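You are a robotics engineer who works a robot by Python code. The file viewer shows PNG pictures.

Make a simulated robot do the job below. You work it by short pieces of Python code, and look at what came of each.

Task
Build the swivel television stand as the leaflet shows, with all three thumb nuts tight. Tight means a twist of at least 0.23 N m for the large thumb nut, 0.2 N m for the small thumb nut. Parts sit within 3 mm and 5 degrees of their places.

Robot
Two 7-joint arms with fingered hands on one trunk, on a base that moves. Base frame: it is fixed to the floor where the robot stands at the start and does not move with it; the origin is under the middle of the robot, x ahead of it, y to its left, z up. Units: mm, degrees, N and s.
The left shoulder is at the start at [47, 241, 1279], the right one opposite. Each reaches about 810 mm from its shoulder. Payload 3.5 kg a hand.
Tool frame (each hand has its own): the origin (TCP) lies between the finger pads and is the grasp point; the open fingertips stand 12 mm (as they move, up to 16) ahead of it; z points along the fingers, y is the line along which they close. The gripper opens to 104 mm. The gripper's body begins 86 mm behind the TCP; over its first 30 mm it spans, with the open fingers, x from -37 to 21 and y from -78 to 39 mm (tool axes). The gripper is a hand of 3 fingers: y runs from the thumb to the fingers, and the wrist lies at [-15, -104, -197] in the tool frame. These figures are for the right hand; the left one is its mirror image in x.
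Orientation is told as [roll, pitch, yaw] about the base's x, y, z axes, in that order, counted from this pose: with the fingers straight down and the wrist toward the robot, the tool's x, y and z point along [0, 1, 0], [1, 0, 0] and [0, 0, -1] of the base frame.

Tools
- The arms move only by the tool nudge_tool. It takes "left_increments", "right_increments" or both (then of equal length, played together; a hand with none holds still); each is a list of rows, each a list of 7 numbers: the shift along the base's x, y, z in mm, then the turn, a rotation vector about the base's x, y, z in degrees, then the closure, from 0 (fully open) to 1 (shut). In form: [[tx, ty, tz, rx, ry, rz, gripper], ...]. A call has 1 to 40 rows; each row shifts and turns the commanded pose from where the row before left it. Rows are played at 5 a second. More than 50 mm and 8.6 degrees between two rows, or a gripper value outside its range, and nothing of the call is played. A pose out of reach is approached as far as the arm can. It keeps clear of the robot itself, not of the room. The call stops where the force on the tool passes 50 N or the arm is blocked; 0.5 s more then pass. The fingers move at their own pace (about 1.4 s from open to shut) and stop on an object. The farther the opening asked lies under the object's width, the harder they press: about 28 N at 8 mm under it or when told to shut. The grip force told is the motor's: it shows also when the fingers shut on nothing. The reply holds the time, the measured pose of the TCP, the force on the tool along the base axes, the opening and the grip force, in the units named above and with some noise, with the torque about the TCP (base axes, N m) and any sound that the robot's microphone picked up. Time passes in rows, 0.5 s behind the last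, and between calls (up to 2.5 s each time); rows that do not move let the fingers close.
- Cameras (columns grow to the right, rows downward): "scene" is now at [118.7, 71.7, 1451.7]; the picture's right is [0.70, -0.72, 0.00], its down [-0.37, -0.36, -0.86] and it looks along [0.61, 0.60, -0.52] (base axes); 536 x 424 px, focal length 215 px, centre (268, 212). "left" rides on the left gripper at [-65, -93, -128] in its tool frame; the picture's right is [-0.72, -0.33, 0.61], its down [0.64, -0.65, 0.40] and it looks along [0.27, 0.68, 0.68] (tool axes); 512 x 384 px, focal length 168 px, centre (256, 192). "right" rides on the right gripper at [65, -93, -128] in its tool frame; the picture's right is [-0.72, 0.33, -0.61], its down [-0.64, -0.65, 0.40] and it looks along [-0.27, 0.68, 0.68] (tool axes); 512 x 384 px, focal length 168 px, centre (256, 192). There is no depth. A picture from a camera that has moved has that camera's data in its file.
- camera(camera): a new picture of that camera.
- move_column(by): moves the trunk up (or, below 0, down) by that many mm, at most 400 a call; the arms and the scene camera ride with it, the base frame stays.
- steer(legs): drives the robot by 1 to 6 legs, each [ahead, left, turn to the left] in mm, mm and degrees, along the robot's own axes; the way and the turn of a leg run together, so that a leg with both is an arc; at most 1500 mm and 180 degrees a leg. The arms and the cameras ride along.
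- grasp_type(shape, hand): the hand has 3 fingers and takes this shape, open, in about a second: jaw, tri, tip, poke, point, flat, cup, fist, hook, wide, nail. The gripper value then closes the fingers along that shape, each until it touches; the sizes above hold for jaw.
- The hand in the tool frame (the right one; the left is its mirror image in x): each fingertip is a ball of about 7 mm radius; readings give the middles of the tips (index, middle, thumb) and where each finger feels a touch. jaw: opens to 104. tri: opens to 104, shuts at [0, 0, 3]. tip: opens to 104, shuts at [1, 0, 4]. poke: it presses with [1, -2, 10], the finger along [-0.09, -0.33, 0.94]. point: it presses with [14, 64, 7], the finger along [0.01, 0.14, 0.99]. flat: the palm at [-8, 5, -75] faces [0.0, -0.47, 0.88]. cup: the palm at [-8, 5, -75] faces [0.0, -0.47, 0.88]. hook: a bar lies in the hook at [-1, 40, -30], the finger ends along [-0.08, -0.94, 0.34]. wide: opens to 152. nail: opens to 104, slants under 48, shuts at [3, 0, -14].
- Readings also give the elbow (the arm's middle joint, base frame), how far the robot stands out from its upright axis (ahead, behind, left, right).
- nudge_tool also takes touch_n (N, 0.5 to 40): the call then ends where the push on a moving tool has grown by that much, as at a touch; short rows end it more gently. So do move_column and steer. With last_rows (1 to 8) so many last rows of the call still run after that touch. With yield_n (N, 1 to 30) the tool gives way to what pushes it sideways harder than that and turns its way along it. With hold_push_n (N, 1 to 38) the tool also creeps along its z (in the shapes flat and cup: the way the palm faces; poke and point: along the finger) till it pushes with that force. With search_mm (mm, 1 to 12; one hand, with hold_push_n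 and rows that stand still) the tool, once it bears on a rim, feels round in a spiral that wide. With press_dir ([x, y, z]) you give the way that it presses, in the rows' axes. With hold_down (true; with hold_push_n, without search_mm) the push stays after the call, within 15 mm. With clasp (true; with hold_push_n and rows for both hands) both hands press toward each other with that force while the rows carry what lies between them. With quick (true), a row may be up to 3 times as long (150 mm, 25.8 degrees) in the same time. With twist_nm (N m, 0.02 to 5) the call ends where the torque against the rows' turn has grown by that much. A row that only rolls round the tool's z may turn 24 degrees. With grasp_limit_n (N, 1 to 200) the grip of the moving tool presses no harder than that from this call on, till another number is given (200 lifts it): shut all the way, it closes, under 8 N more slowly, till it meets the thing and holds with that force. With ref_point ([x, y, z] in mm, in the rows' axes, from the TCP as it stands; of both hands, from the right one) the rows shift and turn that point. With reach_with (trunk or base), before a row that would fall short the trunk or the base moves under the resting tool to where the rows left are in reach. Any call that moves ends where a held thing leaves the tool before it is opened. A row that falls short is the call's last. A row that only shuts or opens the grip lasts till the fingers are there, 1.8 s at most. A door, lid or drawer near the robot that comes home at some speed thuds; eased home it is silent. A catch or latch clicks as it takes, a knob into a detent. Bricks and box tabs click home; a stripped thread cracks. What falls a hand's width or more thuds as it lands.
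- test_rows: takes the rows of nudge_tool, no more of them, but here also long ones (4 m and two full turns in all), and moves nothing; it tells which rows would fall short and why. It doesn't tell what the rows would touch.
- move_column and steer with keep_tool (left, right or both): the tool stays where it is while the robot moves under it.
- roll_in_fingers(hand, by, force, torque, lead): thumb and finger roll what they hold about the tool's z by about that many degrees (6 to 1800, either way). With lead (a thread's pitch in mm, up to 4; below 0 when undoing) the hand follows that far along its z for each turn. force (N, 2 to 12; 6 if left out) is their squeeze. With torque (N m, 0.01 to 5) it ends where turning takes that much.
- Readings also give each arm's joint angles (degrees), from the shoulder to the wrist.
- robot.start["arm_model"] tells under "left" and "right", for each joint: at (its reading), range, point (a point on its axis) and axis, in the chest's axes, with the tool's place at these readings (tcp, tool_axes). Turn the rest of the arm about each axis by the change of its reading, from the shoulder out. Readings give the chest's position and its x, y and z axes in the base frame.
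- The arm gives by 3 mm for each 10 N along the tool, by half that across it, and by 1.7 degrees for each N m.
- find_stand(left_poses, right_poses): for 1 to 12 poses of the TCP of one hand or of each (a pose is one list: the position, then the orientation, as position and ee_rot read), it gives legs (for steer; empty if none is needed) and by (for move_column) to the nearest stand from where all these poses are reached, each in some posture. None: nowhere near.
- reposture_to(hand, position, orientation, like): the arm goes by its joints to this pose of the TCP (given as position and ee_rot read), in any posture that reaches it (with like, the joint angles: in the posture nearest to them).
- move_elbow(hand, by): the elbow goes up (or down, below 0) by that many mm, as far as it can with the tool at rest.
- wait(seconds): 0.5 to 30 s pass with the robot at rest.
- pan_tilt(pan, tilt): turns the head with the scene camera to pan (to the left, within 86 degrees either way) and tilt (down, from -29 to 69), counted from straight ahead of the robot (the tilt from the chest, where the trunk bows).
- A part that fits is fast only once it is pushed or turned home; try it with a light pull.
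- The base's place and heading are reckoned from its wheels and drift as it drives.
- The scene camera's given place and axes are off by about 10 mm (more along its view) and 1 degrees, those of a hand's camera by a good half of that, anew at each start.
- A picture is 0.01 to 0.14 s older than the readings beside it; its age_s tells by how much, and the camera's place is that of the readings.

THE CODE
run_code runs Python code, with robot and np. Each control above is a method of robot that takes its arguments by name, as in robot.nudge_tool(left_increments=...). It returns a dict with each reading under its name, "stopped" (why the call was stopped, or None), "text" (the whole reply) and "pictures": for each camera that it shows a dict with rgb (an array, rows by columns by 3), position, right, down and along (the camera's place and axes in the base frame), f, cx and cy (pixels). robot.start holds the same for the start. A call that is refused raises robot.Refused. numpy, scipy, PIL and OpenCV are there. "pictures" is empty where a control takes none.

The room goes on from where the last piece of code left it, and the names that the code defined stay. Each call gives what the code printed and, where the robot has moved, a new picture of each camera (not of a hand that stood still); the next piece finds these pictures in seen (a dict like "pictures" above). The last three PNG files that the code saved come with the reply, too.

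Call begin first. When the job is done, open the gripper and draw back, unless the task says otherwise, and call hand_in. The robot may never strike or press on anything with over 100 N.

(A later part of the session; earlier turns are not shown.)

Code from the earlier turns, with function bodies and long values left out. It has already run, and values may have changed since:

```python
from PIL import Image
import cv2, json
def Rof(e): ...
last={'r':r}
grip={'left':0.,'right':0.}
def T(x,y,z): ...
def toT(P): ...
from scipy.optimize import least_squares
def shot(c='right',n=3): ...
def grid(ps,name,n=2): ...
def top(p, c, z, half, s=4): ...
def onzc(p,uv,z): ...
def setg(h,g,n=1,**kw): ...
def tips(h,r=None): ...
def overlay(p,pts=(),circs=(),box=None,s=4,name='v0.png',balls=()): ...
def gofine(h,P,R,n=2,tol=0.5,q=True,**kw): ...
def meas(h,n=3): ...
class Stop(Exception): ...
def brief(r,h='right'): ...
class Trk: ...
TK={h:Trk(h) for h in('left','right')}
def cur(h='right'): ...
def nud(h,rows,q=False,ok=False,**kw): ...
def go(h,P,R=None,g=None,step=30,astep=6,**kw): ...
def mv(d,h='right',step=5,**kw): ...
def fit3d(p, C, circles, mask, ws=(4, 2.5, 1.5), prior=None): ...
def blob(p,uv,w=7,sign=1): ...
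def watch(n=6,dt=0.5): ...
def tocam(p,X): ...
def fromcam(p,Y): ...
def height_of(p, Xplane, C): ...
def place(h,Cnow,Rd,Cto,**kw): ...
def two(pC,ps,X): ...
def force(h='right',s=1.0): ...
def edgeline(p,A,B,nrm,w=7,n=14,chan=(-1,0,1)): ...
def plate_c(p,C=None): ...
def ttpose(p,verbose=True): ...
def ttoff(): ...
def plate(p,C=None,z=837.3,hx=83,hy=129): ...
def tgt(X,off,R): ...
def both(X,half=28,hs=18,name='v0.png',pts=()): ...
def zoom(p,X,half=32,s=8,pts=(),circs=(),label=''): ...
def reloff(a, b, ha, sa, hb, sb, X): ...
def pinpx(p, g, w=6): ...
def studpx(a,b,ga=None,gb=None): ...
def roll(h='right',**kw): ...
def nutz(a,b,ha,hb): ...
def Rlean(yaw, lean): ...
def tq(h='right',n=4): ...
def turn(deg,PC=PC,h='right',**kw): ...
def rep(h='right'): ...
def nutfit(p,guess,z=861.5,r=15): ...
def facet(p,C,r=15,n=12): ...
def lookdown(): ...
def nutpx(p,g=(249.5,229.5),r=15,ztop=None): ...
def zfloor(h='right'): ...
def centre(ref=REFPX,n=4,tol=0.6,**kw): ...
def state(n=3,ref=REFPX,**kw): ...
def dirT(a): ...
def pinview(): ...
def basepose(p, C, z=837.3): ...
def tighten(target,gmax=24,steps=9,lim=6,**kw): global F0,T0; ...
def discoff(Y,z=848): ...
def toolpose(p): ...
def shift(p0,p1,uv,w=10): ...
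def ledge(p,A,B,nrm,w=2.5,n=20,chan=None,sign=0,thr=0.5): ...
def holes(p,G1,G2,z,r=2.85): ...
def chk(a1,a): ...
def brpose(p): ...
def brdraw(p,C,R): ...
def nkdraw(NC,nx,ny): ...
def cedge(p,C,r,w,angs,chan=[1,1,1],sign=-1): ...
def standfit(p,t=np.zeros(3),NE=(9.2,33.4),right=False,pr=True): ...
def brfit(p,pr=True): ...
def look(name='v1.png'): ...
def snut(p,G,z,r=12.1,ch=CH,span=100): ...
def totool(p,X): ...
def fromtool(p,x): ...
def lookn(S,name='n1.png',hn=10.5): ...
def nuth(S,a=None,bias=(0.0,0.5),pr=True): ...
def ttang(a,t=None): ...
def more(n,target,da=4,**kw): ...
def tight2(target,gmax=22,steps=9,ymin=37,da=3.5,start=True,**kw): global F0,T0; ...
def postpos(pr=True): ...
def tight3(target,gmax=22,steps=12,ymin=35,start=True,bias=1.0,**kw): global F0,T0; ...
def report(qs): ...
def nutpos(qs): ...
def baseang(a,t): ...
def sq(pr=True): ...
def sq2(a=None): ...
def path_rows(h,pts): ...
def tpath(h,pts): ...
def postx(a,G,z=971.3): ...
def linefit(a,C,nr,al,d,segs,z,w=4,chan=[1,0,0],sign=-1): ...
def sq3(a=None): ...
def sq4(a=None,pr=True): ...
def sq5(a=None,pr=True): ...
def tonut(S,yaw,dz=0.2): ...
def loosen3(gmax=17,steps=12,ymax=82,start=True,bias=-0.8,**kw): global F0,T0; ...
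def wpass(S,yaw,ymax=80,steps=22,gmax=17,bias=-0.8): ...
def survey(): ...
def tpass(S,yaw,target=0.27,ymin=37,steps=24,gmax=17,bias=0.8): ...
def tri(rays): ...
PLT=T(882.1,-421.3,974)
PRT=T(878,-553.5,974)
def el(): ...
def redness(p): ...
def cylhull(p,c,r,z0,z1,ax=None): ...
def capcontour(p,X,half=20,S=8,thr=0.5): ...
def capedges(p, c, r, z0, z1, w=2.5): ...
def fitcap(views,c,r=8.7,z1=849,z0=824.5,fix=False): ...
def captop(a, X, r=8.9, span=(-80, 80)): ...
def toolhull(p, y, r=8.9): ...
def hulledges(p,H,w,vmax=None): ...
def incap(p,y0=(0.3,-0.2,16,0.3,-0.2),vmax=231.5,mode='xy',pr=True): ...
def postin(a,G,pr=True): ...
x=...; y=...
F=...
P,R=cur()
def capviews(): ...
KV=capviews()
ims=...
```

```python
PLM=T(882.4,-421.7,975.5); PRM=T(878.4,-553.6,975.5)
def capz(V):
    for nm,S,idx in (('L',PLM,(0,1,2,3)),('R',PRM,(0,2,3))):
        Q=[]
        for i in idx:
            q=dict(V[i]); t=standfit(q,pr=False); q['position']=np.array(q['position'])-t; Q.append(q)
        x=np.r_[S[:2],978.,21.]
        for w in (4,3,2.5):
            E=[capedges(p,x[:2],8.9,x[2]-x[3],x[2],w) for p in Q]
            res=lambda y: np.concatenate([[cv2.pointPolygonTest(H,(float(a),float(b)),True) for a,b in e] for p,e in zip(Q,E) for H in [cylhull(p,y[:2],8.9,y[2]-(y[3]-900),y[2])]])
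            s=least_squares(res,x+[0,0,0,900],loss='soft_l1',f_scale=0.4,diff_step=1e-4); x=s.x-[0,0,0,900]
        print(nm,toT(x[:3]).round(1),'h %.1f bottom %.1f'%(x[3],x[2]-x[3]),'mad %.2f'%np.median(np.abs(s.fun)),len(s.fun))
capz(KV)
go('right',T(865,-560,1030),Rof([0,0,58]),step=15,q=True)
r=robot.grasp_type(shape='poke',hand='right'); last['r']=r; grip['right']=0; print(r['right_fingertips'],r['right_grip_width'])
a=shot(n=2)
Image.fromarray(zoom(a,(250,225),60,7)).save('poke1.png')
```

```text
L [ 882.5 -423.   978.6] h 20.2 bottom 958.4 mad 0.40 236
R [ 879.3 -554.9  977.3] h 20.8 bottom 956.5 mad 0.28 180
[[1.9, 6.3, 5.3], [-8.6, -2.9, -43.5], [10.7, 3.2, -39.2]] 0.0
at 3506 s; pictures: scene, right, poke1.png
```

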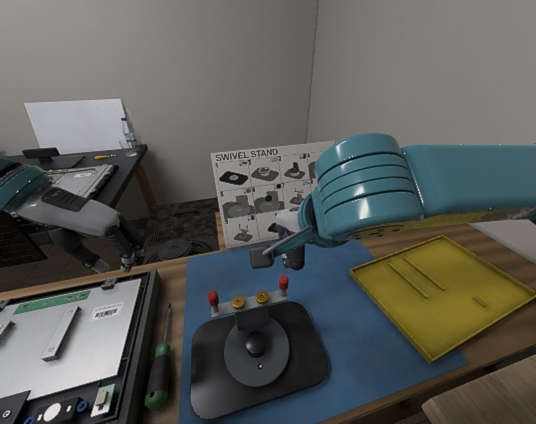

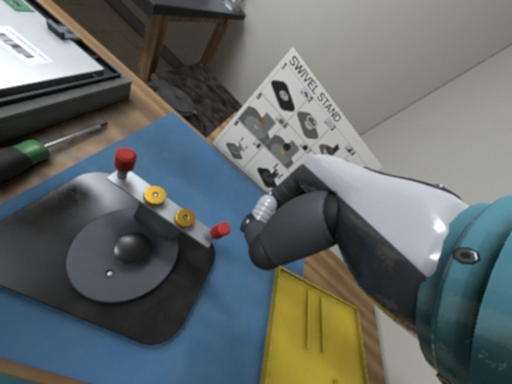

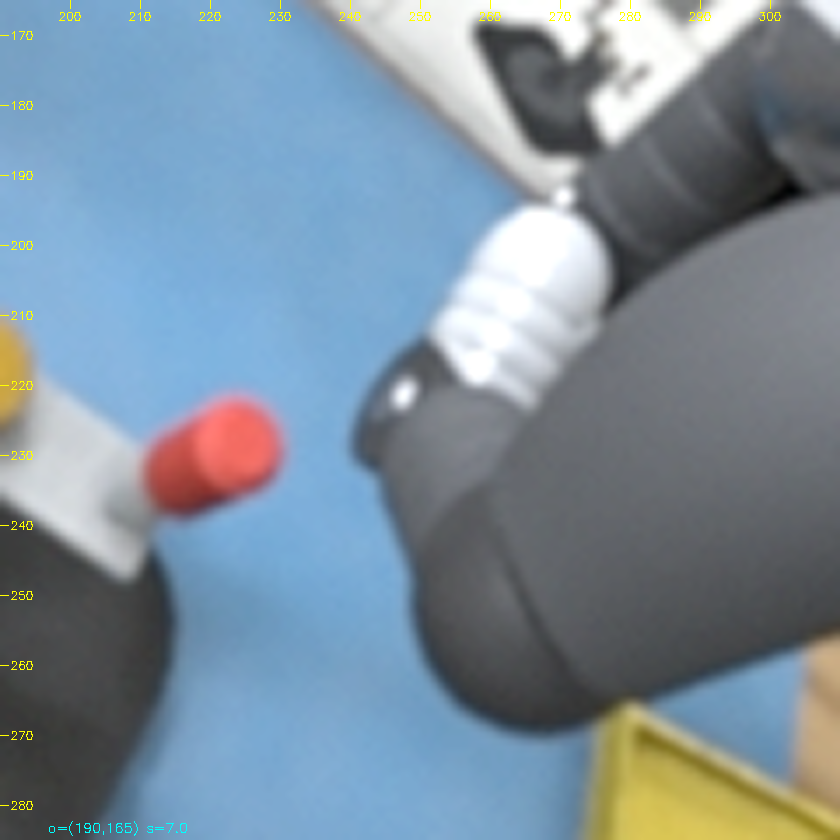

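```python
r=robot.wait(seconds=1.0); last['r']=r; print(r['right_fingertips'])
r=setg('right',0.0,3,grasp_limit_n=200)
tipo=np.array(r['right_fingertips'][0]); print(tipo)
def overcap(SM,off,z=1000):
    R=Rof([0,0,58]); P=tgt(SM,[off[0],off[1],0],R); P[2]=1015
    go('right',P,R,step=12,q=True); P[2]=z+8; go('right',P,R,step=5,q=True,touch_n=2)
    for i in range(3):
        robot.wait(seconds=0.5); a=shot(n=3); t=standfit(a,pr=False); x=totool(a,SM+t+[0,0,2.5]); print('cap top tool',x.round(1),'tip',last['r']['right_fingertips'][0])
        d=x[:2]-np.array(off[:2])
        if np.abs(d).max()<0.9: break
        mv(R@np.r_[d*0.9,0]*[1,1,0],q=True)
    return a,x,t
a,x,t=overcap(T(879,-554.3,975.5),tipo+[-0.3,-1.0,0])
Image.fromarray(zoom(a,(245,225),40,9,circs=[(T(879,-554.3,978)+t,8.9)])).save('poke2.png')
```

```text
[[1.9, -0.3, 2.9], [-9.5, -4.8, -46.7], [5.4, -3.7, -41.3]]
g 0.0 w 0.0 gf 0.0 [[1.9, -0.3, 2.9], [-9.5, -4.8, -46.7], [5.4, -3.7, -41.3]] F [-0.6, 0.0, -0.4]
[ 1.9 -0.3  2.9]
cap top tool [ 3.4 -3.1 32.6] tip [1.9, -0.3, 2.9]
cap top tool [ 1.5 -1.9 31.5] tip [1.9, -0.3, 2.9]
at 3511 s; pictures: scene, right, poke2.png
```

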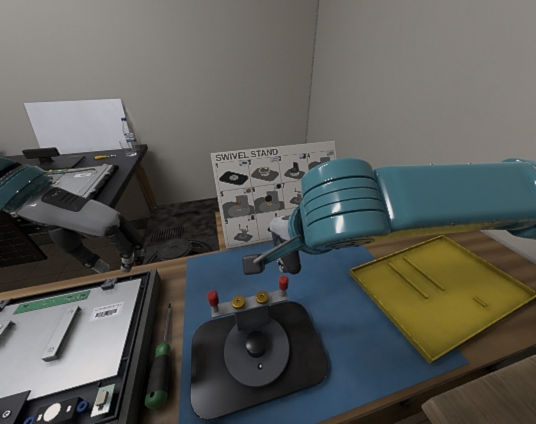

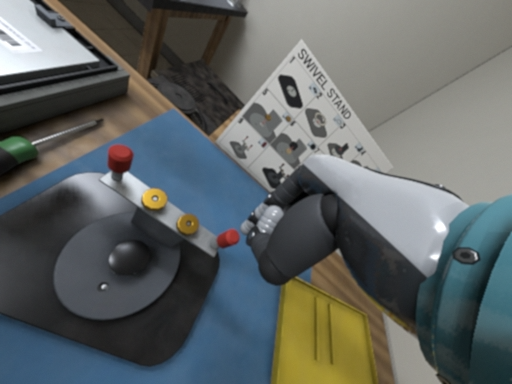

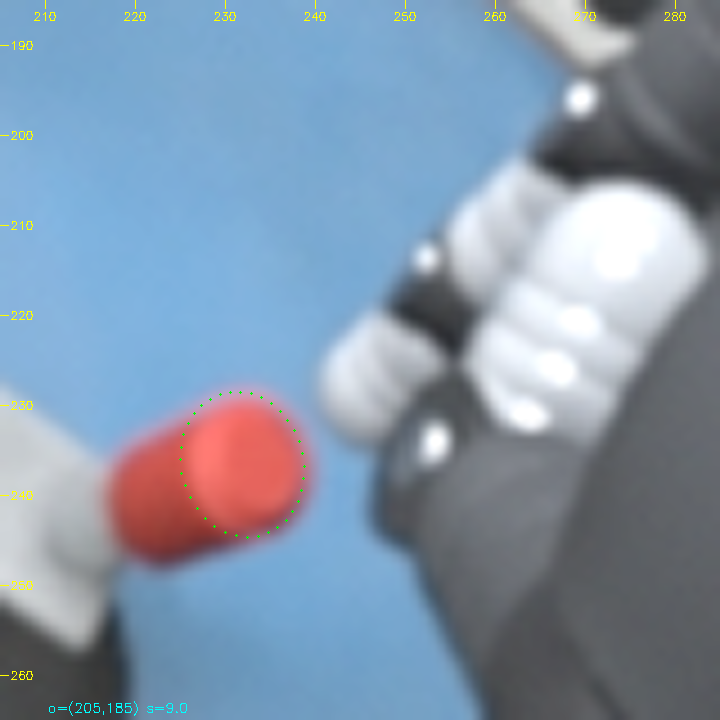

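```python
def snd(r): return [l for l in r['text'].split('\n') if any(w in l.lower() for w in ('sound','click','heard','crack','thud'))]
def presscap(x,fmax=15,n=14):
    mv([0,0,-(x[2]-10-3)],step=4,q=True,touch_n=2); F=force(s=0.5); ims=[shot(n=1)]
    for i in range(n):
        r=mv([0,0,-1.4],q=True); s=snd(r); F=force(s=0.5); r=last['r']; print('      ',r['right_fingertips'][0],r.get('right_touch'),s+snd(r)); ims.append(shot(n=1))
        if F[2]>fmax or np.linalg.norm(F[:2])>4.5: break
    return ims
ims=presscap(x)
grid([zoom(p,(243,230),25,6) for p in ims[::2]+[ims[-1]]],'poke3.png',4)
```

```text
t 3512.9 stop: stopped in row 5 (right hand): the force on the tool changed by as much as was asked; the commanded pose now lies on the row's line, as far along as the tool got | T [ 878.1 -554.7  989.9] rot [-0.2, 0.0, 57.9] F [0.0, 0.1, 0.5] Tq [-0.01, 0.01, 0.0] w 0.0 gf 0.1
   extra {'right_touch': [[4.1, 3.0, 10.8], None, None]}
Traceback (most recent call last):
  File "code274", line 8, in <module>
    ims=presscap(x)
  File "code274", line 3, in presscap
    mv([0,0,-(x[2]-10-3)],step=4,q=True,touch_n=2); F=force(s=0.5); ims=[shot(n=1)]
    ~~^^^^^^^^^^^^^^^^^^^^^^^^^^^^^^^^^^^^^^^^^^^^
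  File "code30", line 32, in mv
    return nud(h,[[*map(float,d/n),0,0,0,float(grip[h])]]*n,**kw)
  File "code30", line 26, in nud
    if r['stopped'] and not ok: raise Stop(r['stopped'])
                                ^^^^^^^^^^^^^^^^^^^^^^^^
Stop: stopped in row 5 (right hand): the force on the tool changed by as much as was asked; the commanded pose now lies on the row's line, as far along as the tool got
at 3513 s; pictures: scene, right
```

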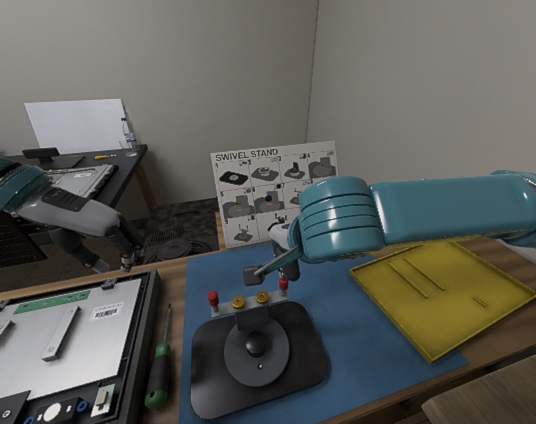

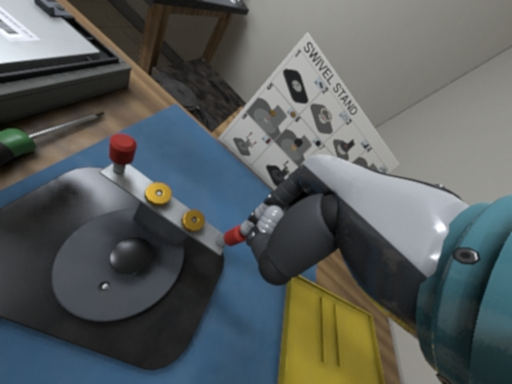

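```python
mv([0,0,2.5],q=True); mv(cur()[1]@np.array([-1.5,-2.5,0])*[1,1,0],q=True); force(s=0.5)
def press2(fmax=15,n=14):
    ims=[shot(n=1)]
    for i in range(n):
        r=mv([0,0,-1.4],q=True); s=snd(r); F=force(s=0.5); r=last['r']; print('      ',r['right_fingertips'][0],r.get('right_touch'),s+snd(r)); ims.append(shot(n=1))
        if F[2]>fmax or np.linalg.norm(F[:2])>4.5: break
    return ims
ims=press2()
grid([zoom(p,(243,230),25,6) for p in ims[::2]+[ims[-1]]],'poke3.png',4)
```

```text
F(T) [-0.03 -0.32  0.05] Tq(T) [0.01 0.05 0.02] pos [ 876.5 -556.6  992.8] w 0.0
  F(T) [ 0.16 -0.04 -0.08] Tq(T) [ 0.02  0.   -0.01] pos [ 875.8 -556.9  992.3] w 0.0
       [2.4, -0.1, 2.7] None []
  F(T) [-0.24  0.01  0.  ] Tq(T) [ 0.01 -0.01  0.01] pos [ 876.2 -556.4  991.4] w 0.0
       [2.4, -0.1, 2.7] None []
  F(T) [ 0.22 -0.39  2.26] Tq(T) [-0.04  0.   -0.03] pos [ 875.5 -555.6  990.3] w 0.0
       [2.7, -1.1, 3.1] [[4.2, 3.5, 10.8], None, None] []
  F(T) [ 0.   -0.15  4.96] Tq(T) [ 0.02 -0.01  0.  ] pos [ 875.5 -555.4  990.3] w 0.0
       [2.1, -1.5, 2.6] [[4.7, 1.8, 9.9], None, None] []
  F(T) [-2.07 -1.61  8.37] Tq(T) [ 0.08 -0.01  0.02] pos [ 875.7 -556.6  990.6] w 0.0
       [1.4, 0.1, 3.2] [[5.1, 2.7, 11.2], None, None] []
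  tracker off by [ 0.3  -0.56  4.64]
  F(T) [-1.41 -0.76 10.63] Tq(T) [ 0.04 -0.03  0.03] pos [ 875.  -556.4  990.5] w 0.0
       [1.4, 0.1, 3.2] [[5.4, 3.9, 10.6], None, None] []
  tracker off by [ 0.25 -0.36  4.97]
  F(T) [-1.91 -1.07 12.47] Tq(T) [ 0.04 -0.02  0.01] pos [ 875.7 -556.5  990.4] w 0.0
       [1.4, 0.1, 3.2] [[4.9, 3.4, 10.3], None, None] []
  tracker off by [ 0.31 -0.    5.74]
  F(T) [-2.97 -2.23 16.6 ] Tq(T) [ 0.03 -0.03  0.  ] pos [ 876.  -556.5  990.6] w 0.0
       [1.4, 0.1, 3.2] [[4.8, 2.8, 10.5], None, None] []
at 3522 s; pictures: scene, right, poke3.png
```

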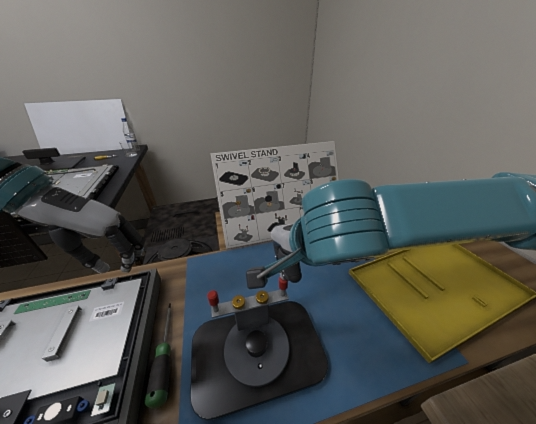

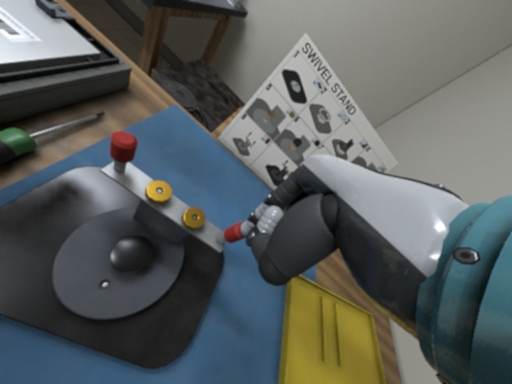

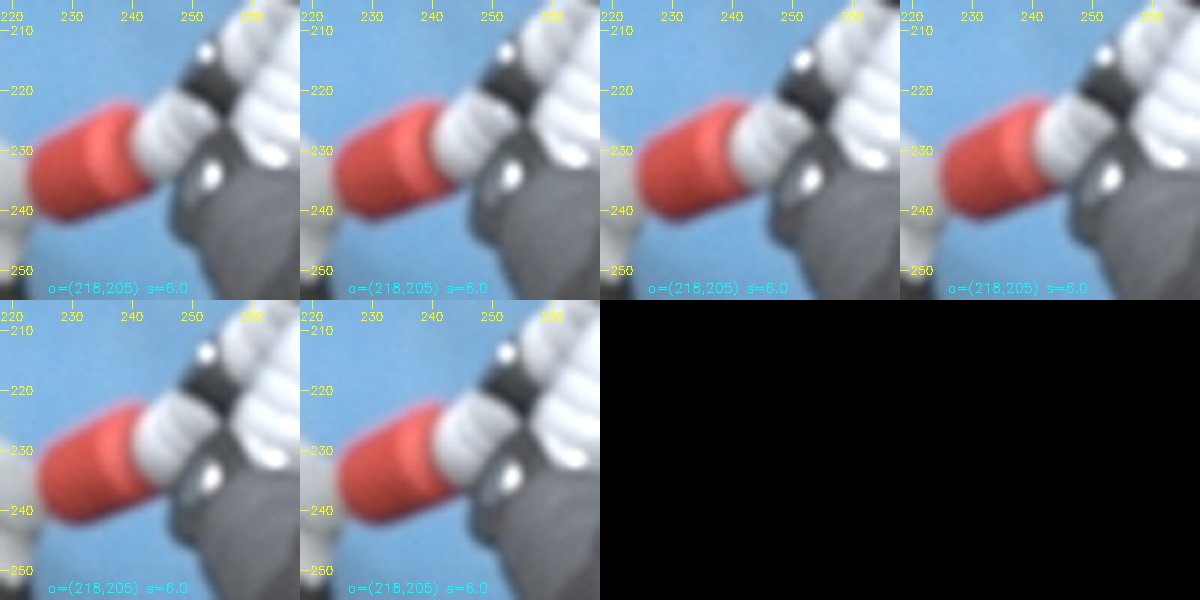

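```python
F=force(s=0.5)
for i in range(6):
    d=np.clip(0.12*F[:2],-0.4,0.4)
    r=mv([d[0],d[1],-1.0],q=True); s=snd(r); F=force(s=0.5); r=last['r']; print('      ',r['right_fingertips'][0],r.get('right_touch'),s+snd(r))
    if F[2]>25 or np.linalg.norm(F[:2])>6: break
pz=shot(n=2)
mv([0,0,14],step=2,q=True); force(s=0.5)
mv([0,0,18],step=5,q=True); force(s=0.5)
print(last['r']['text'])
```

```text
F(T) [-2.61 -1.42 16.31] Tq(T) [ 0.06 -0.02  0.  ] pos [ 876.  -556.5  990.6] w 0.0
  tracker off by [0.17 0.15 5.98]
  F(T) [-1.43  0.09 15.79] Tq(T) [ 0.09 -0.    0.01] pos [ 876.2 -556.7  990.6] w 0.0
       [2.2, 1.6, 3.2] [[5.5, 2.5, 10.8], None, None] []
  tracker off by [0.23 0.17 5.38]
  F(T) [-2.13 -0.15 18.62] Tq(T) [ 0.04 -0.07  0.03] pos [ 875.3 -556.5  990.4] w 0.0
       [1.9, 0.8, 3.0] [[5.0, 2.9, 9.9], None, None] []
  tracker off by [0.01 0.17 5.99]
  F(T) [-2.02 -0.15 20.01] Tq(T) [ 0.07 -0.03  0.01] pos [ 875.3 -556.4  990.8] w 0.0
       [1.6, 1.8, 3.2] [[5.3, 4.6, 11.7], None, None] []
  tracker off by [0.41 0.76 5.99]
  F(T) [-1.87 -0.76 23.36] Tq(T) [ 0.07 -0.05  0.01] pos [ 875.8 -556.5  990.4] w 0.0
       [2.3, -0.2, 3.0] [[5.1, 2.8, 11.1], None, None] []
  tracker off by [0.08 0.58 5.69]
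  F(T) [-2.86 -2.43 23.84] Tq(T) [ 0.06 -0.08  0.  ] pos [ 875.2 -556.3  990.3] w 0.0
       [2.3, -0.2, 3.0] [[4.8, 3.7, 9.9], None, None] []
  tracker off by [-0.02  0.88  5.64]
  F(T) [-2.27 -1.14 25.63] Tq(T) [ 0.11 -0.07 -0.01] pos [ 875.8 -556.5  990.7] w 0.0
       [1.8, 1.0, 2.3] [[5.2, 2.4, 10.6], None, None] []
  tracker off by [ 0.98 -0.27 -9.4 ]
  F(T) [0.17 0.34 0.58] Tq(T) [ 0.03  0.02 -0.01] pos [ 875.  -557.9  989.6] w 0.0
  tracker off by [-0.18 -0.02 -6.63]
  F(T) [-0.12  0.11  0.12] Tq(T) [ 0.07 -0.02 -0.01] pos [ 874.8 -556.8 1009.1] w 0.0
time_s: 3533.1
left_position: [709.3, 666.7, 1045.1]
left_ee_rot: [0.3, 0.0, -36.1]
left_force: [0.0, 0.0, -0.2]
left_mean force: [-0.06, 0.02, -0.25]
left_wrist_torque: [0.03, 0.03, -0.02]
left_grip_width: 20.6
left_grip_force: 0.1
left_shape: jaw
left_fingertips: [[-6.1, 16.8, 3.6], [11.3, 17.5, 4.2], [0.0, -16.9, 2.4]]
left_joint angles: [-31.7, 113.2, 46.2, 111.7, 135.2, -60.5, -51.9]
left_elbow: [360.2, 676.3, 1253.9]
right_position: [919.6, 479.2, 1009.1]
right_ee_rot: [-0.3, 0.0, 57.9]
right_force: [0.1, 0.1, 0.6]
right_mean force: [-0.16, -0.05, 0.12]
right_wrist_torque: [0.05, 0.05, -0.01]
right_grip_width: 0.0
right_grip_force: 0.0
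right_shape: poke
right_fingertips: [[2.1, 0.8, 3.3], [-9.5, -4.8, -46.7], [4.9, -4.2, -41.3]]
right_joint angles: [103.3, 24.6, -84.7, 123.7, 59.9, -90.9, 84.6]
right_elbow: [1082.8, 196.9, 1185.2]
trunk travel left (down, up): [-259.0, 495.0]
robot x, y, heading: [589.9, 185.3, 44.5]
stands out: [490.0, 240.0, 584.0, 397.0]
chest position: [628.8, 225.6, 1164.4]
chest axes: [[0.7025, 0.6929, -0.1627], [-0.7022, 0.7119, 0.0], [0.1158, 0.1143, 0.9867]]
head pan, tilt: [0.1, 35.1]
at 3533 s; pictures: scene, right
```

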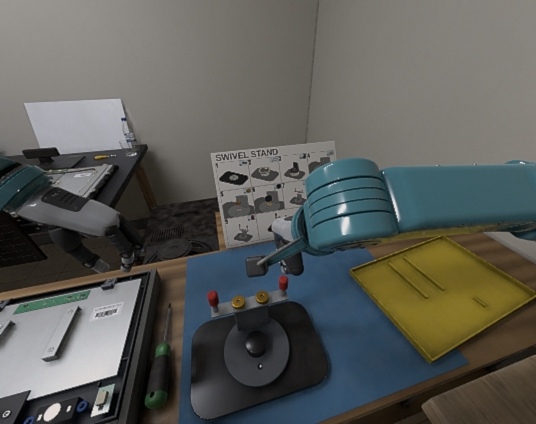

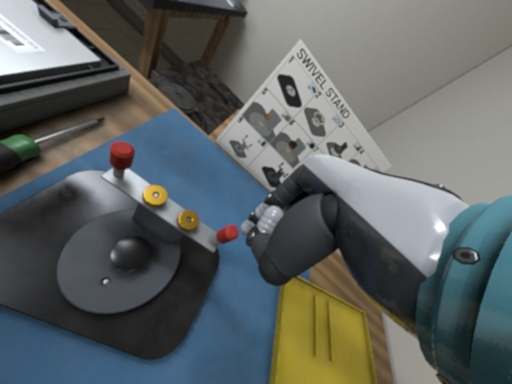

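```python
TK['right'].reset(last['r'])
P,R=cur(); go('right',np.r_[P[:2],1018],R,step=5,q=True)
a,x,t=overcap(T(882.5,-422.5,975.5),[3.5,1.5,0])
mv([0,0,-(x[2]-13.5-4)],step=4,q=True,touch_n=2,ok=True); force(s=0.5)
def press3(fmax=24,n=22):
    F=np.zeros(3); ims=[shot(n=1)]
    for i in range(n):
        d=np.clip(0.12*F[:2],-0.4,0.4)
        r=robot.nudge_tool(right_increments=[[float(d[0]),float(d[1]),-1.4,0,0,0,0.0]]); s=snd(r); F=force(s=0.5); r=last['r']; print('      ',r['right_fingertips'][0],r.get('right_touch'),s+snd(r)); ims.append(shot(n=1))
        if F[2]>fmax or np.linalg.norm(F[:2])>6: break
    r=robot.nudge_tool(right_increments=[[0,0,2.5,0,0,0,0.0]]*6); force(s=0.5)
    r=robot.nudge_tool(right_increments=[[0,0,5,0,0,0,0.0]]*4); force(s=0.5); TK['right'].reset(last['r'])
    return ims
ims=press3()
grid([zoom(p,(243,230),25,6) for p in ims[::3]+[ims[-1]]],'poke4.png',4)
```

```text
cap top tool [ 6.2  0.5 31.3] tip [2.1, 0.8, 3.3]
cap top tool [ 4.   1.2 30.1] tip [2.1, 0.8, 3.3]
  F(T) [0.21 0.08 0.07] Tq(T) [-0.01  0.02  0.01] pos [ 879.6 -423.7  996.2] w 0.0
  F(T) [ 0.21 -0.14  0.25] Tq(T) [0.01 0.03 0.02] pos [ 880.8 -424.   994.4] w 0.0
       [2.1, 0.8, 3.3] None []
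  F(T) [-0.09  0.15 -0.04] Tq(T) [ 0.02 -0.01  0.03] pos [ 878.7 -423.7  993.5] w 0.0
       [2.1, 0.8, 3.3] None []
  F(T) [ 0.12 -0.31  0.32] Tq(T) [-0.01  0.01  0.02] pos [ 878.8 -422.3  992.6] w 0.0
       [2.1, 0.8, 3.3] None []
  F(T) [-0.07 -0.36 -0.4 ] Tq(T) [ 0.04 -0.02  0.01] pos [ 879.4 -424.8  990.2] w 0.0
       [2.1, 0.8, 3.3] None []
  F(T) [-0.03 -0.23  3.22] Tq(T) [ 0.03 -0.02  0.  ] pos [ 879.8 -424.   991. ] w 0.0
       [2.1, 1.0, 3.1] [[4.7, 2.7, 11.5], None, None] []
  F(T) [ 0.84 -0.67  4.19] Tq(T) [ 0.   -0.02 -0.01] pos [ 880.9 -424.1  989.1] w 0.0
       [2.7, -2.4, 1.3] [[5.0, 2.2, 10.1], None, None] []
  F(T) [ 1.48 -0.72  6.02] Tq(T) [0.06 0.01 0.01] pos [ 880.4 -423.8  989.2] w 0.0
       [1.7, -1.6, 1.8] [[5.1, 2.3, 9.8], None, None] []
  F(T) [-1.07  0.54  9.19] Tq(T) [0.06 0.02 0.  ] pos [ 878.8 -424.5  990.2] w 0.0
       [2.6, -0.1, 3.3] [[4.3, 2.8, 11.2], None, None] []
  F(T) [-1.34  0.26 14.6 ] Tq(T) [ 0.08 -0.04  0.01] pos [ 878.8 -424.3  990.3] w 0.0
       [2.1, -0.7, 3.1] [[4.6, 3.2, 11.0], None, None] []
  F(T) [-2.66 -0.02 17.81] Tq(T) [ 0.08 -0.08  0.04] pos [ 879.3 -424.3  990.2] w 0.0
       [2.1, -0.7, 3.1] [[5.5, 3.1, 10.5], None, None] []
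  F(T) [-1.62 -0.43 19.76] Tq(T) [ 0.08 -0.09  0.04] pos [ 879.  -424.3  990.2] w 0.0
       [2.1, -0.7, 3.1] [[4.9, 3.4, 11.3], None, None] []
  F(T) [-1.31 -0.37 21.78] Tq(T) [ 0.11 -0.05 -0.01] pos [ 879.1 -424.3  990.2] w 0.0
       [2.1, -0.7, 3.1] [[5.4, 3.3, 11.1], None, None] []
  F(T) [-1.72 -2.8  25.61] Tq(T) [ 0.08 -0.04 -0.02] pos [ 880.2 -425.4  989.8] w 0.0
       [1.8, -0.4, 3.1] [[5.3, 2.3, 11.4], None, None] []
  F(T) [-0.37 -0.16 -0.01] Tq(T) [ 0.    0.01 -0.02] pos [ 879.4 -423.   993.2] w 0.0
  F(T) [-0.12  0.37 -0.24] Tq(T) [ 0.   -0.02 -0.02] pos [ 879.9 -423.7 1010.6] w 0.0
at 3556 s; pictures: scene, right, poke4.png
```

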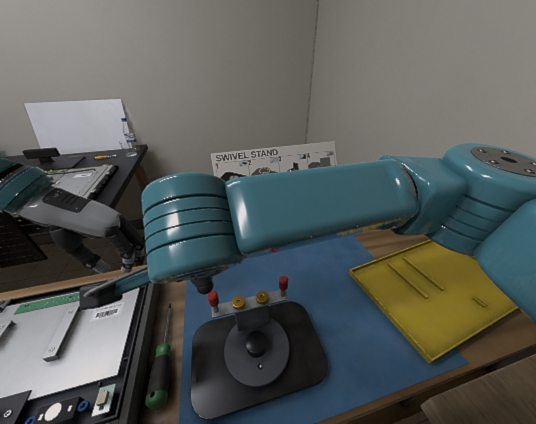

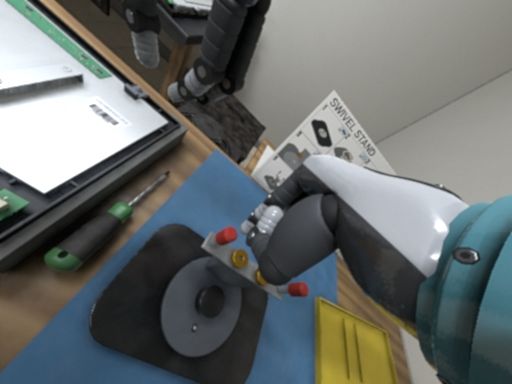

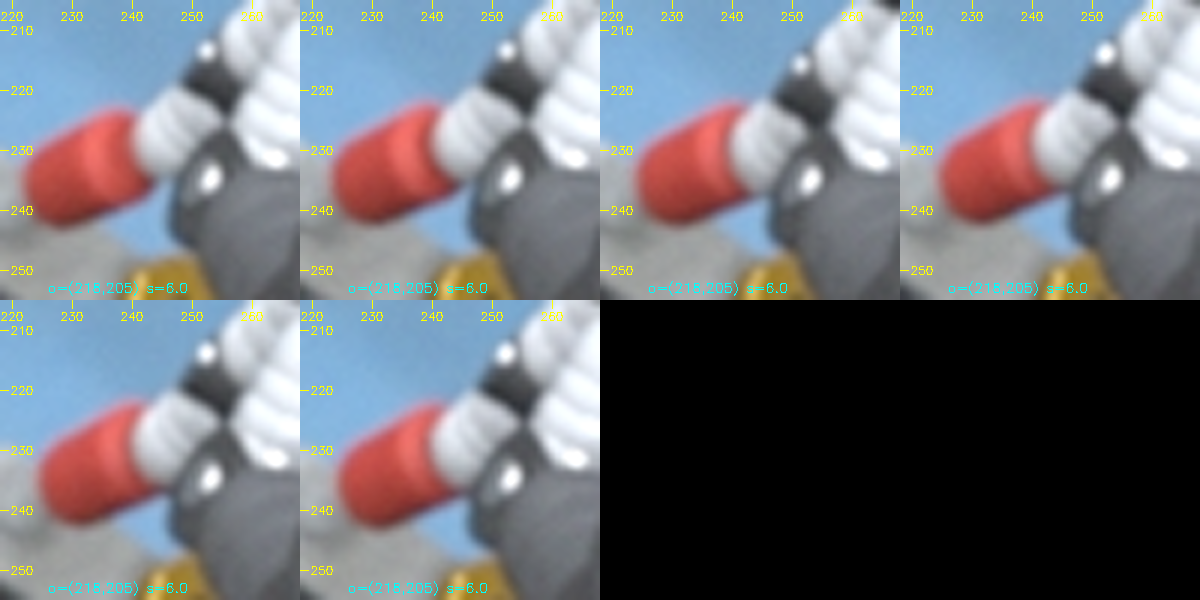

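```python
P,R=cur(); go('right',np.r_[P[:2],1030],R,step=6,q=True)
go('right',T(878,-554,1030),Rof([0,0,58]),step=15,q=True)
r=robot.grasp_type(shape='tri',hand='right'); last['r']=r; grip['right']=0
robot.wait(seconds=1.0)
setg('right',0.66,6,grasp_limit_n=6)
def aroundcap(SM):
    a,x,t=overcap(SM,[0.2,-0.3,0],z=995)
    mv([0,0,-(x[2]+5)],step=3,q=True,touch_n=2); force(s=0.5)
    for i in range(3):
        g=shot(n=3); y=incap(g,(0.2,-0.3,16,0.2,-0.3),vmax=None)
        d=y[:2]-[0.2,-0.3]
        if np.abs(d).max()<0.8: break
        mv(cur()[1]@np.r_[d*0.8,0]*[1,1,0],q=True); robot.wait(seconds=0.5)
    return g
g0=aroundcap(T(879,-554.3,975.5))
Image.fromarray(zoom(g0,(243,230),30,10)).save('pull0.png')
```

```text
g 0.66 w 35.5 gf 0.2 [[7.8, 24.6, 3.8], [-8.9, 25.1, 4.1], [-0.2, -26.4, 3.1]] F [0.1, 0.1, 0.1]
cap top tool [ 1.2 -1.2 28.4] tip [7.8, 24.6, 3.8]
cap top tool [ 0.3 -0.5 28.1] tip [7.8, 24.6, 3.8]
  F(T) [ 0.02 -0.13  0.29] Tq(T) [-0.03  0.02  0.04] pos [ 878.2 -552.9  968.9] w 35.5
in hand [ 0.4  0.1 16.   0.4  0.1] mad 0.22 80
at 3571 s; pictures: scene, right, pull0.png
```

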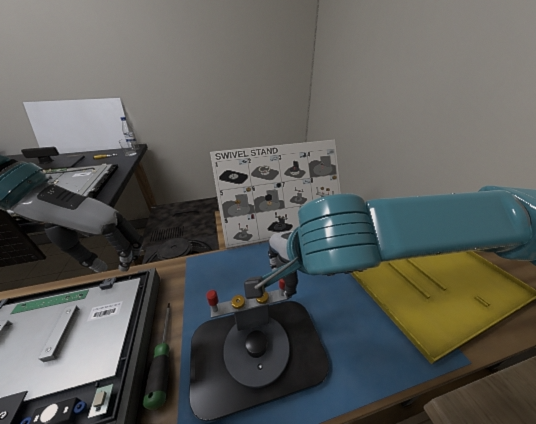

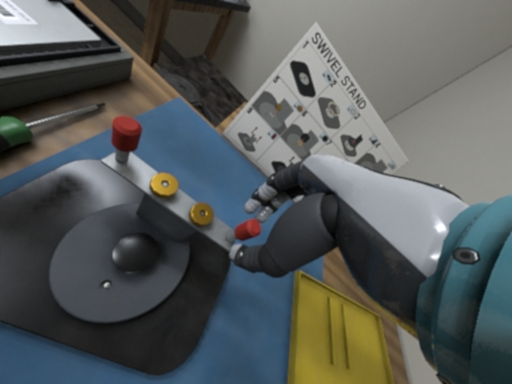

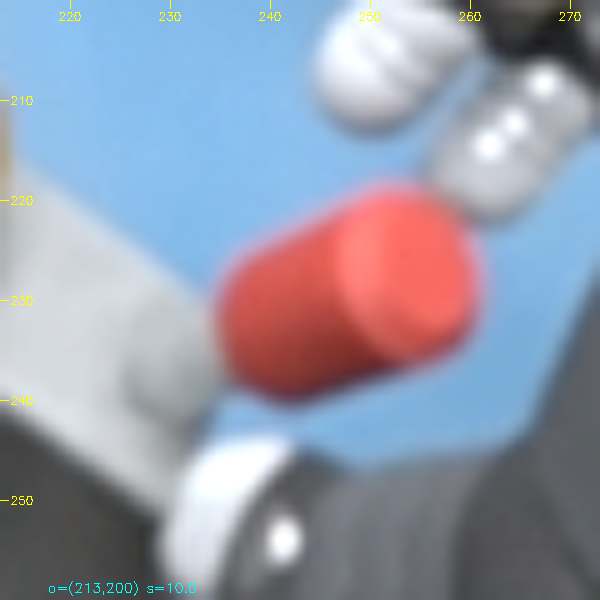

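```python
def pulltest(n=8,fmin=-2.0):
    setg('right',0.76,3,grasp_limit_n=6)
    r=setg('right',1.0,8,grasp_limit_n=6); print(r.get('right_touch')); force(s=0.5)
    ims=[shot(n=2)]
    for i in range(n):
        mv([0,0,0.9],q=True); F=force(s=0.5); ims.append(shot(n=2))
        if F[2]<fmin: break
    return ims
ims=pulltest()
grid([zoom(p,(243,230),25,6) for p in ims],'pull1.png',5)
```

```text
g 0.76 w 25.9 gf 0.1 [[8.2, 20.1, 4.1], [-9.5, 19.2, 3.0], [-0.1, -19.6, 3.2]] F [-0.3, 0.7, 0.6]
g 1.0 w 8.0 gf 4.0 [[8.6, 11.2, 4.2], [-8.6, 11.6, 4.4], [0.4, -13.1, 3.7]] F [-0.1, -0.4, -0.3]
[[4.7, 7.1, 4.0], [-4.8, 7.0, 4.4], [-0.5, -7.9, 2.5]]
  F(T) [-0.58  0.37  0.6 ] Tq(T) [0.   0.01 0.  ] pos [ 878.  -552.8  969.1] w 8.0
  F(T) [-0.41  0.31 -0.98] Tq(T) [-0.03 -0.03  0.05] pos [ 877.2 -553.4  969.3] w 8.0
  F(T) [-1.38  1.29 -2.64] Tq(T) [-0.01 -0.01  0.  ] pos [ 877.1 -554.   969.6] w 8.5
at 3577 s; pictures: scene, right, pull1.png
```

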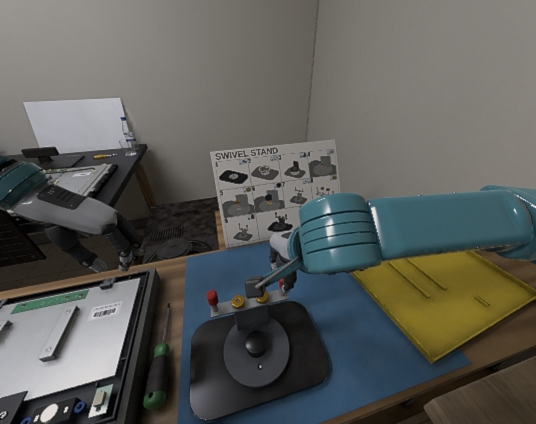

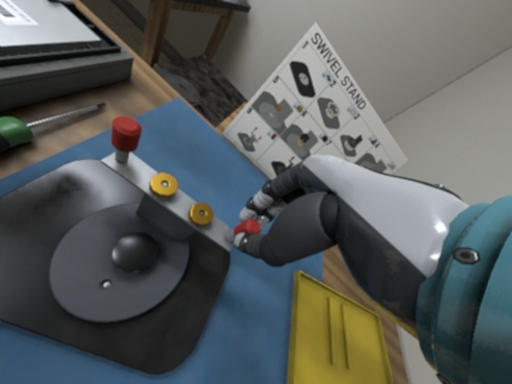

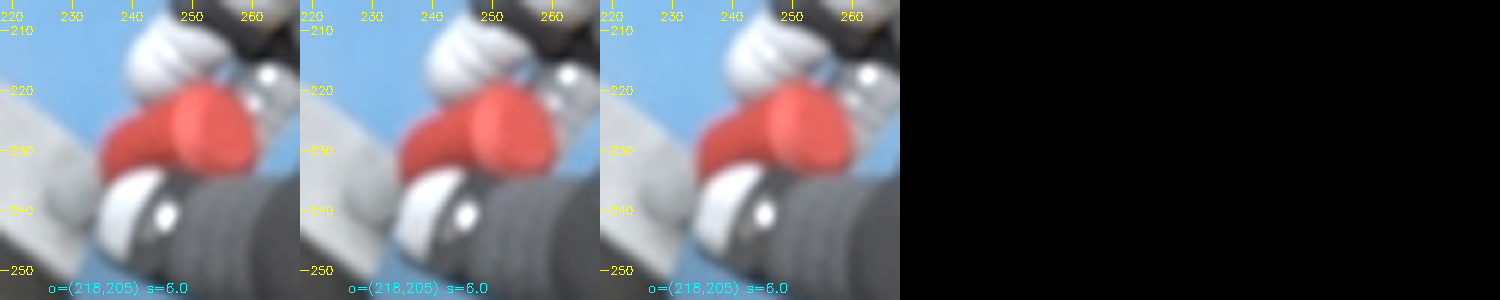

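```python
def letgo():
    mv([0,0,-1.6],q=True); force(s=0.5)
    setg('right',0.8,4,grasp_limit_n=6); setg('right',0.66,3,grasp_limit_n=6); force(s=0.5)
    b=shot(n=3); incap(b,(0.2,-0.3,16,0.2,-0.3),vmax=None)
    P,R=cur(); go('right',np.r_[P[:2],1015],R,step=6,touch_n=2,q=True); return b
b=letgo()
g0L=aroundcap(T(882.5,-422.5,975.5))
imsL=pulltest()
bL=letgo()
grid([zoom(p,(243,230),25,6) for p in [g0,b,g0L,imsL[0],imsL[-1],bL]],'pull2.png',3)
```

```text
F(T) [-0.41  0.55  0.01] Tq(T) [ 0.   -0.04  0.02] pos [ 877.1 -553.8  968.9] w 9.2
g 0.8 w 18.9 gf 0.0 [[7.8, 18.1, 3.7], [-7.8, 16.9, 4.0], [-0.3, -18.6, 3.0]] F [-0.1, -0.9, 0.2]
g 0.66 w 32.3 gf 0.1 [[7.9, 23.9, 3.7], [-8.0, 24.6, 3.4], [0.0, -25.0, 3.1]] F [-0.3, -0.5, -0.6]
  F(T) [-0.4  -0.13  0.05] Tq(T) [ 0.   -0.02  0.01] pos [ 877.2 -553.9  969.1] w 32.3
in hand [ 0.91  0.07 16.    0.91  0.07] mad 0.19 80
cap top tool [ 2.7 -1.1 26.2] tip [8.1, 25.0, 4.0]
cap top tool [ 0.3 -0.4 25.4] tip [8.1, 25.0, 4.0]
  F(T) [-0.26  0.27  0.13] Tq(T) [-0.02 -0.01  0.02] pos [ 882.6 -420.5  973.4] w 32.1
in hand [ 0.21 -2.26 16.    0.21 -2.26] mad 0.27 80
in hand [ 1.02 -1.14 16.    1.02 -1.14] mad 0.28 80
in hand [-0.19 -0.36 16.   -0.19 -0.36] mad 0.29 80
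g 0.76 w 23.6 gf 0.1 [[8.1, 18.3, 3.9], [-7.9, 18.9, 3.9], [0.4, -20.1, 3.3]] F [-0.3, -0.9, 0.0]
g 1.0 w 11.1 gf 4.1 [[8.7, 9.3, 4.0], [-9.0, 12.7, 3.7], [-0.1, -12.9, 3.8]] F [-0.6, 0.6, -0.3]
[[4.5, 6.0, 4.1], [-5.3, 9.4, 4.4], [0.4, -7.2, 2.4]]
  F(T) [ 0.03  0.18 -0.14] Tq(T) [ 0.01 -0.01  0.03] pos [ 879.2 -420.   972. ] w 11.1
  F(T) [ 0.43  0.11 -0.28] Tq(T) [-0.   -0.01  0.04] pos [ 879.3 -419.9  972.2] w 11.1
  F(T) [-0.22  0.09 -1.77] Tq(T) [-0.02 -0.01 -0.02] pos [ 880.6 -419.5  973.9] w 11.0
  F(T) [-0.12  1.26 -2.32] Tq(T) [0.02 0.   0.01] pos [ 880.1 -420.5  974.7] w 9.5
  F(T) [ 0.98  0.92 -1.32] Tq(T) [ 0.02 -0.03 -0.02] pos [ 879.8 -420.5  974.4] w 9.5
g 0.8 w 20.6 gf 0.1 [[8.9, 17.6, 4.1], [-9.1, 17.2, 3.7], [-0.3, -18.0, 2.4]] F [-0.4, 0.0, -0.6]
g 0.66 w 35.3 gf 0.2 [[9.5, 24.7, 4.6], [-8.4, 25.1, 3.4], [-0.6, -26.3, 2.9]] F [0.1, 0.3, -0.3]
  F(T) [-0.12 -0.08 -0.31] Tq(T) [ 0.02  0.02 -0.01] pos [ 880.6 -420.4  974.2] w 35.3
in hand [ 1.26 -2.29 16.    1.26 -2.29] mad 0.36 80
at 3608 s; pictures: scene, right, pull2.png
```

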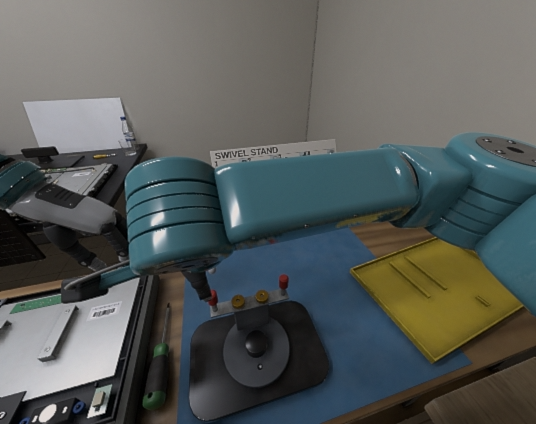

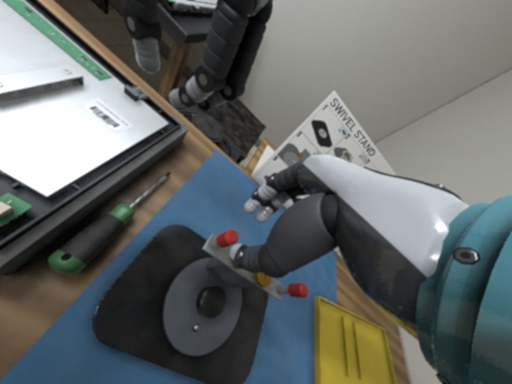

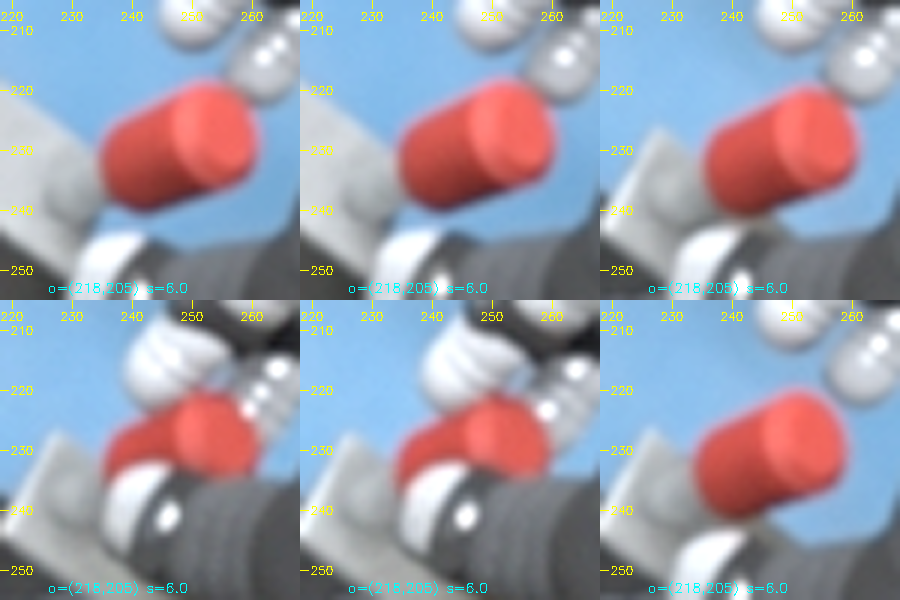

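```python
P,R=cur(); go('right',np.r_[P[:2],1030],R,step=6,q=True)
go('right',T(878,-460,1030),Rof([0,0,58]),step=15,q=True)
r=robot.grasp_type(shape='poke',hand='right'); last['r']=r; grip['right']=0
robot.wait(seconds=1.5); setg('right',0.0,3,grasp_limit_n=200)
for SM in (T(882.5,-422.5,975.5),T(879,-554.3,975.5)):
    P,R=cur(); go('right',np.r_[P[:2],1018],R,step=5,q=True)
    a,x,t=overcap(SM,[3.5,1.5,0])
    mv([0,0,-(x[2]-13.5-3)],step=4,q=True,touch_n=2,ok=True); force(s=0.5)
    ims=press3(fmax=17)
```

```text
g 0.0 w 0.1 gf 0.0 [[2.3, 0.7, 2.8], [-9.3, -3.3, -46.4], [5.8, -2.8, -40.5]] F [0.0, -0.6, -0.3]
cap top tool [ 5.3 -1.1 30.5] tip [2.3, 0.7, 2.8]
cap top tool [ 3.1  1.1 30.5] tip [2.3, 0.7, 2.8]
  F(T) [ 0.31 -0.04  0.16] Tq(T) [-0.01  0.02  0.01] pos [ 878.8 -424.6  993.7] w 0.1
  F(T) [ 0.18  0.22 -0.22] Tq(T) [0.01 0.01 0.02] pos [ 879.  -425.1  992.3] w 0.1
       [2.3, 0.7, 2.8] None []
  F(T) [ 0.07 -0.16  0.13] Tq(T) [-0.02  0.03  0.01] pos [ 880.4 -423.9  989.5] w 0.1
       [2.3, 0.7, 2.8] None []
  F(T) [ 0.3  -0.17  2.47] Tq(T) [ 0.    0.   -0.02] pos [ 879.4 -422.9  991. ] w 0.1
       [2.3, 0.7, 2.8] [[4.3, 3.8, 10.9], None, None] []
  F(T) [ 0.48 -0.59  4.34] Tq(T) [-0.   -0.04 -0.01] pos [ 879.6 -422.9  990.8] w 0.1
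       [2.5, -0.3, 2.4] [[4.2, 4.4, 10.9], None, None] []
  F(T) [ 0.85 -0.71  5.71] Tq(T) [ 0.02  0.01 -0.01] pos [ 879.9 -424.2  989.3] w 0.1
       [3.6, -1.0, 3.3] [[4.7, 3.2, 10.3], None, None] []
  F(T) [ 0.93 -0.78  6.48] Tq(T) [ 0.07 -0.04  0.01] pos [ 879.7 -423.9  989.3] w 0.1
       [2.9, -1.6, 3.1] [[4.7, 2.6, 10.3], None, None] []
  F(T) [ 0.43 -0.83 10.83] Tq(T) [ 0.04 -0.05 -0.02] pos [ 880.3 -425.   990.2] w 0.1
       [2.1, 1.4, 1.2] [[5.0, 1.7, 11.0], None, None] []
  F(T) [-0.17 -1.42 14.05] Tq(T) [ 0.04 -0.02 -0.04] pos [ 879.5 -424.8  990.3] w 0.1
       [1.9, -0.2, 3.1] [[5.0, 3.0, 10.8], None, None] []
  F(T) [-1.19 -1.83 16.01] Tq(T) [ 0.07 -0.02 -0.04] pos [ 879.6 -424.8  990.2] w 0.1
       [1.9, -0.2, 3.1] [[5.2, 3.6, 11.5], None, None] []
  F(T) [-1.33 -1.9  18.38] Tq(T) [ 0.05 -0.11  0.03] pos [ 878.7 -423.5  990.3] w 0.1
       [1.9, -0.2, 3.1] [[4.3, 3.7, 11.5], None, None] []
  F(T) [-0.26  0.14  0.25] Tq(T) [-0.01  0.    0.01] pos [ 877.7 -423.4  996.4] w 0.1
  F(T) [-0.12 -0.07 -0.12] Tq(T) [-0.03 -0.02  0.03] pos [ 877.7 -423.7 1015.4] w 0.1
cap top tool [ 4.8 -1.2 32.8] tip [2.7, -0.2, 3.4]
cap top tool [ 3.4  0.7 32.8] tip [2.7, -0.2, 3.4]
  F(T) [ 0.23  0.14 -0.05] Tq(T) [-0.03  0.03 -0.06] pos [ 875.9 -556.5  992.7] w 0.1
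  F(T) [-0.28  0.19  0.47] Tq(T) [ 0.02 -0.03 -0.01] pos [ 875.3 -555.7  989.3] w 0.1
       [2.9, -1.4, 1.8] [[5.0, 3.3, 10.8], None, None] []
  F(T) [-0.02  0.54  3.53] Tq(T) [ 0.02 -0.01  0.05] pos [ 875.3 -555.2  989.3] w 0.1
       [2.0, 0.5, 2.9] [[4.8, 3.0, 10.6], None, None] []
  F(T) [-1.44 -0.51  7.72] Tq(T) [ 0.02 -0.01 -0.02] pos [ 875.4 -555.2  989.3] w 0.1
       [1.6, 0.4, 2.9] [[5.3, 3.7, 10.7], None, None] []
  F(T) [-2.5  -0.67  9.22] Tq(T) [0.04 0.01 0.02] pos [ 875.4 -555.9  989. ] w 0.1
       [1.5, -0.6, 2.9] [[4.7, 3.0, 9.8], None, None] []
  F(T) [-3.76 -0.82 14.44] Tq(T) [0.06 0.04 0.01] pos [ 875.5 -555.7  989.5] w 0.1
       [1.0, 1.9, 3.0] [[5.7, 3.2, 10.5], None, None] []
  F(T) [-1.89  0.94 13.39] Tq(T) [0.04 0.   0.02] pos [ 875.8 -555.9  989.1] w 0.1
       [1.6, -0.3, 2.1] [[5.1, 3.4, 10.1], None, None] []
  F(T) [-2.14  0.25 17.65] Tq(T) [ 0.12 -0.06  0.02] pos [ 875.6 -555.8  989.5] w 0.1
       [2.2, 0.2, 2.6] [[5.2, 2.8, 11.0], None, None] []
  F(T) [0.06 0.01 0.09] Tq(T) [0.01 0.01 0.02] pos [ 876.9 -556.   996.1] w 0.1
  F(T) [-0.37 -0.19 -0.05] Tq(T) [-0.02  0.03  0.02] pos [ 874.7 -556.5 1016.8] w 0.1
at 3652 s; pictures: scene, right
```

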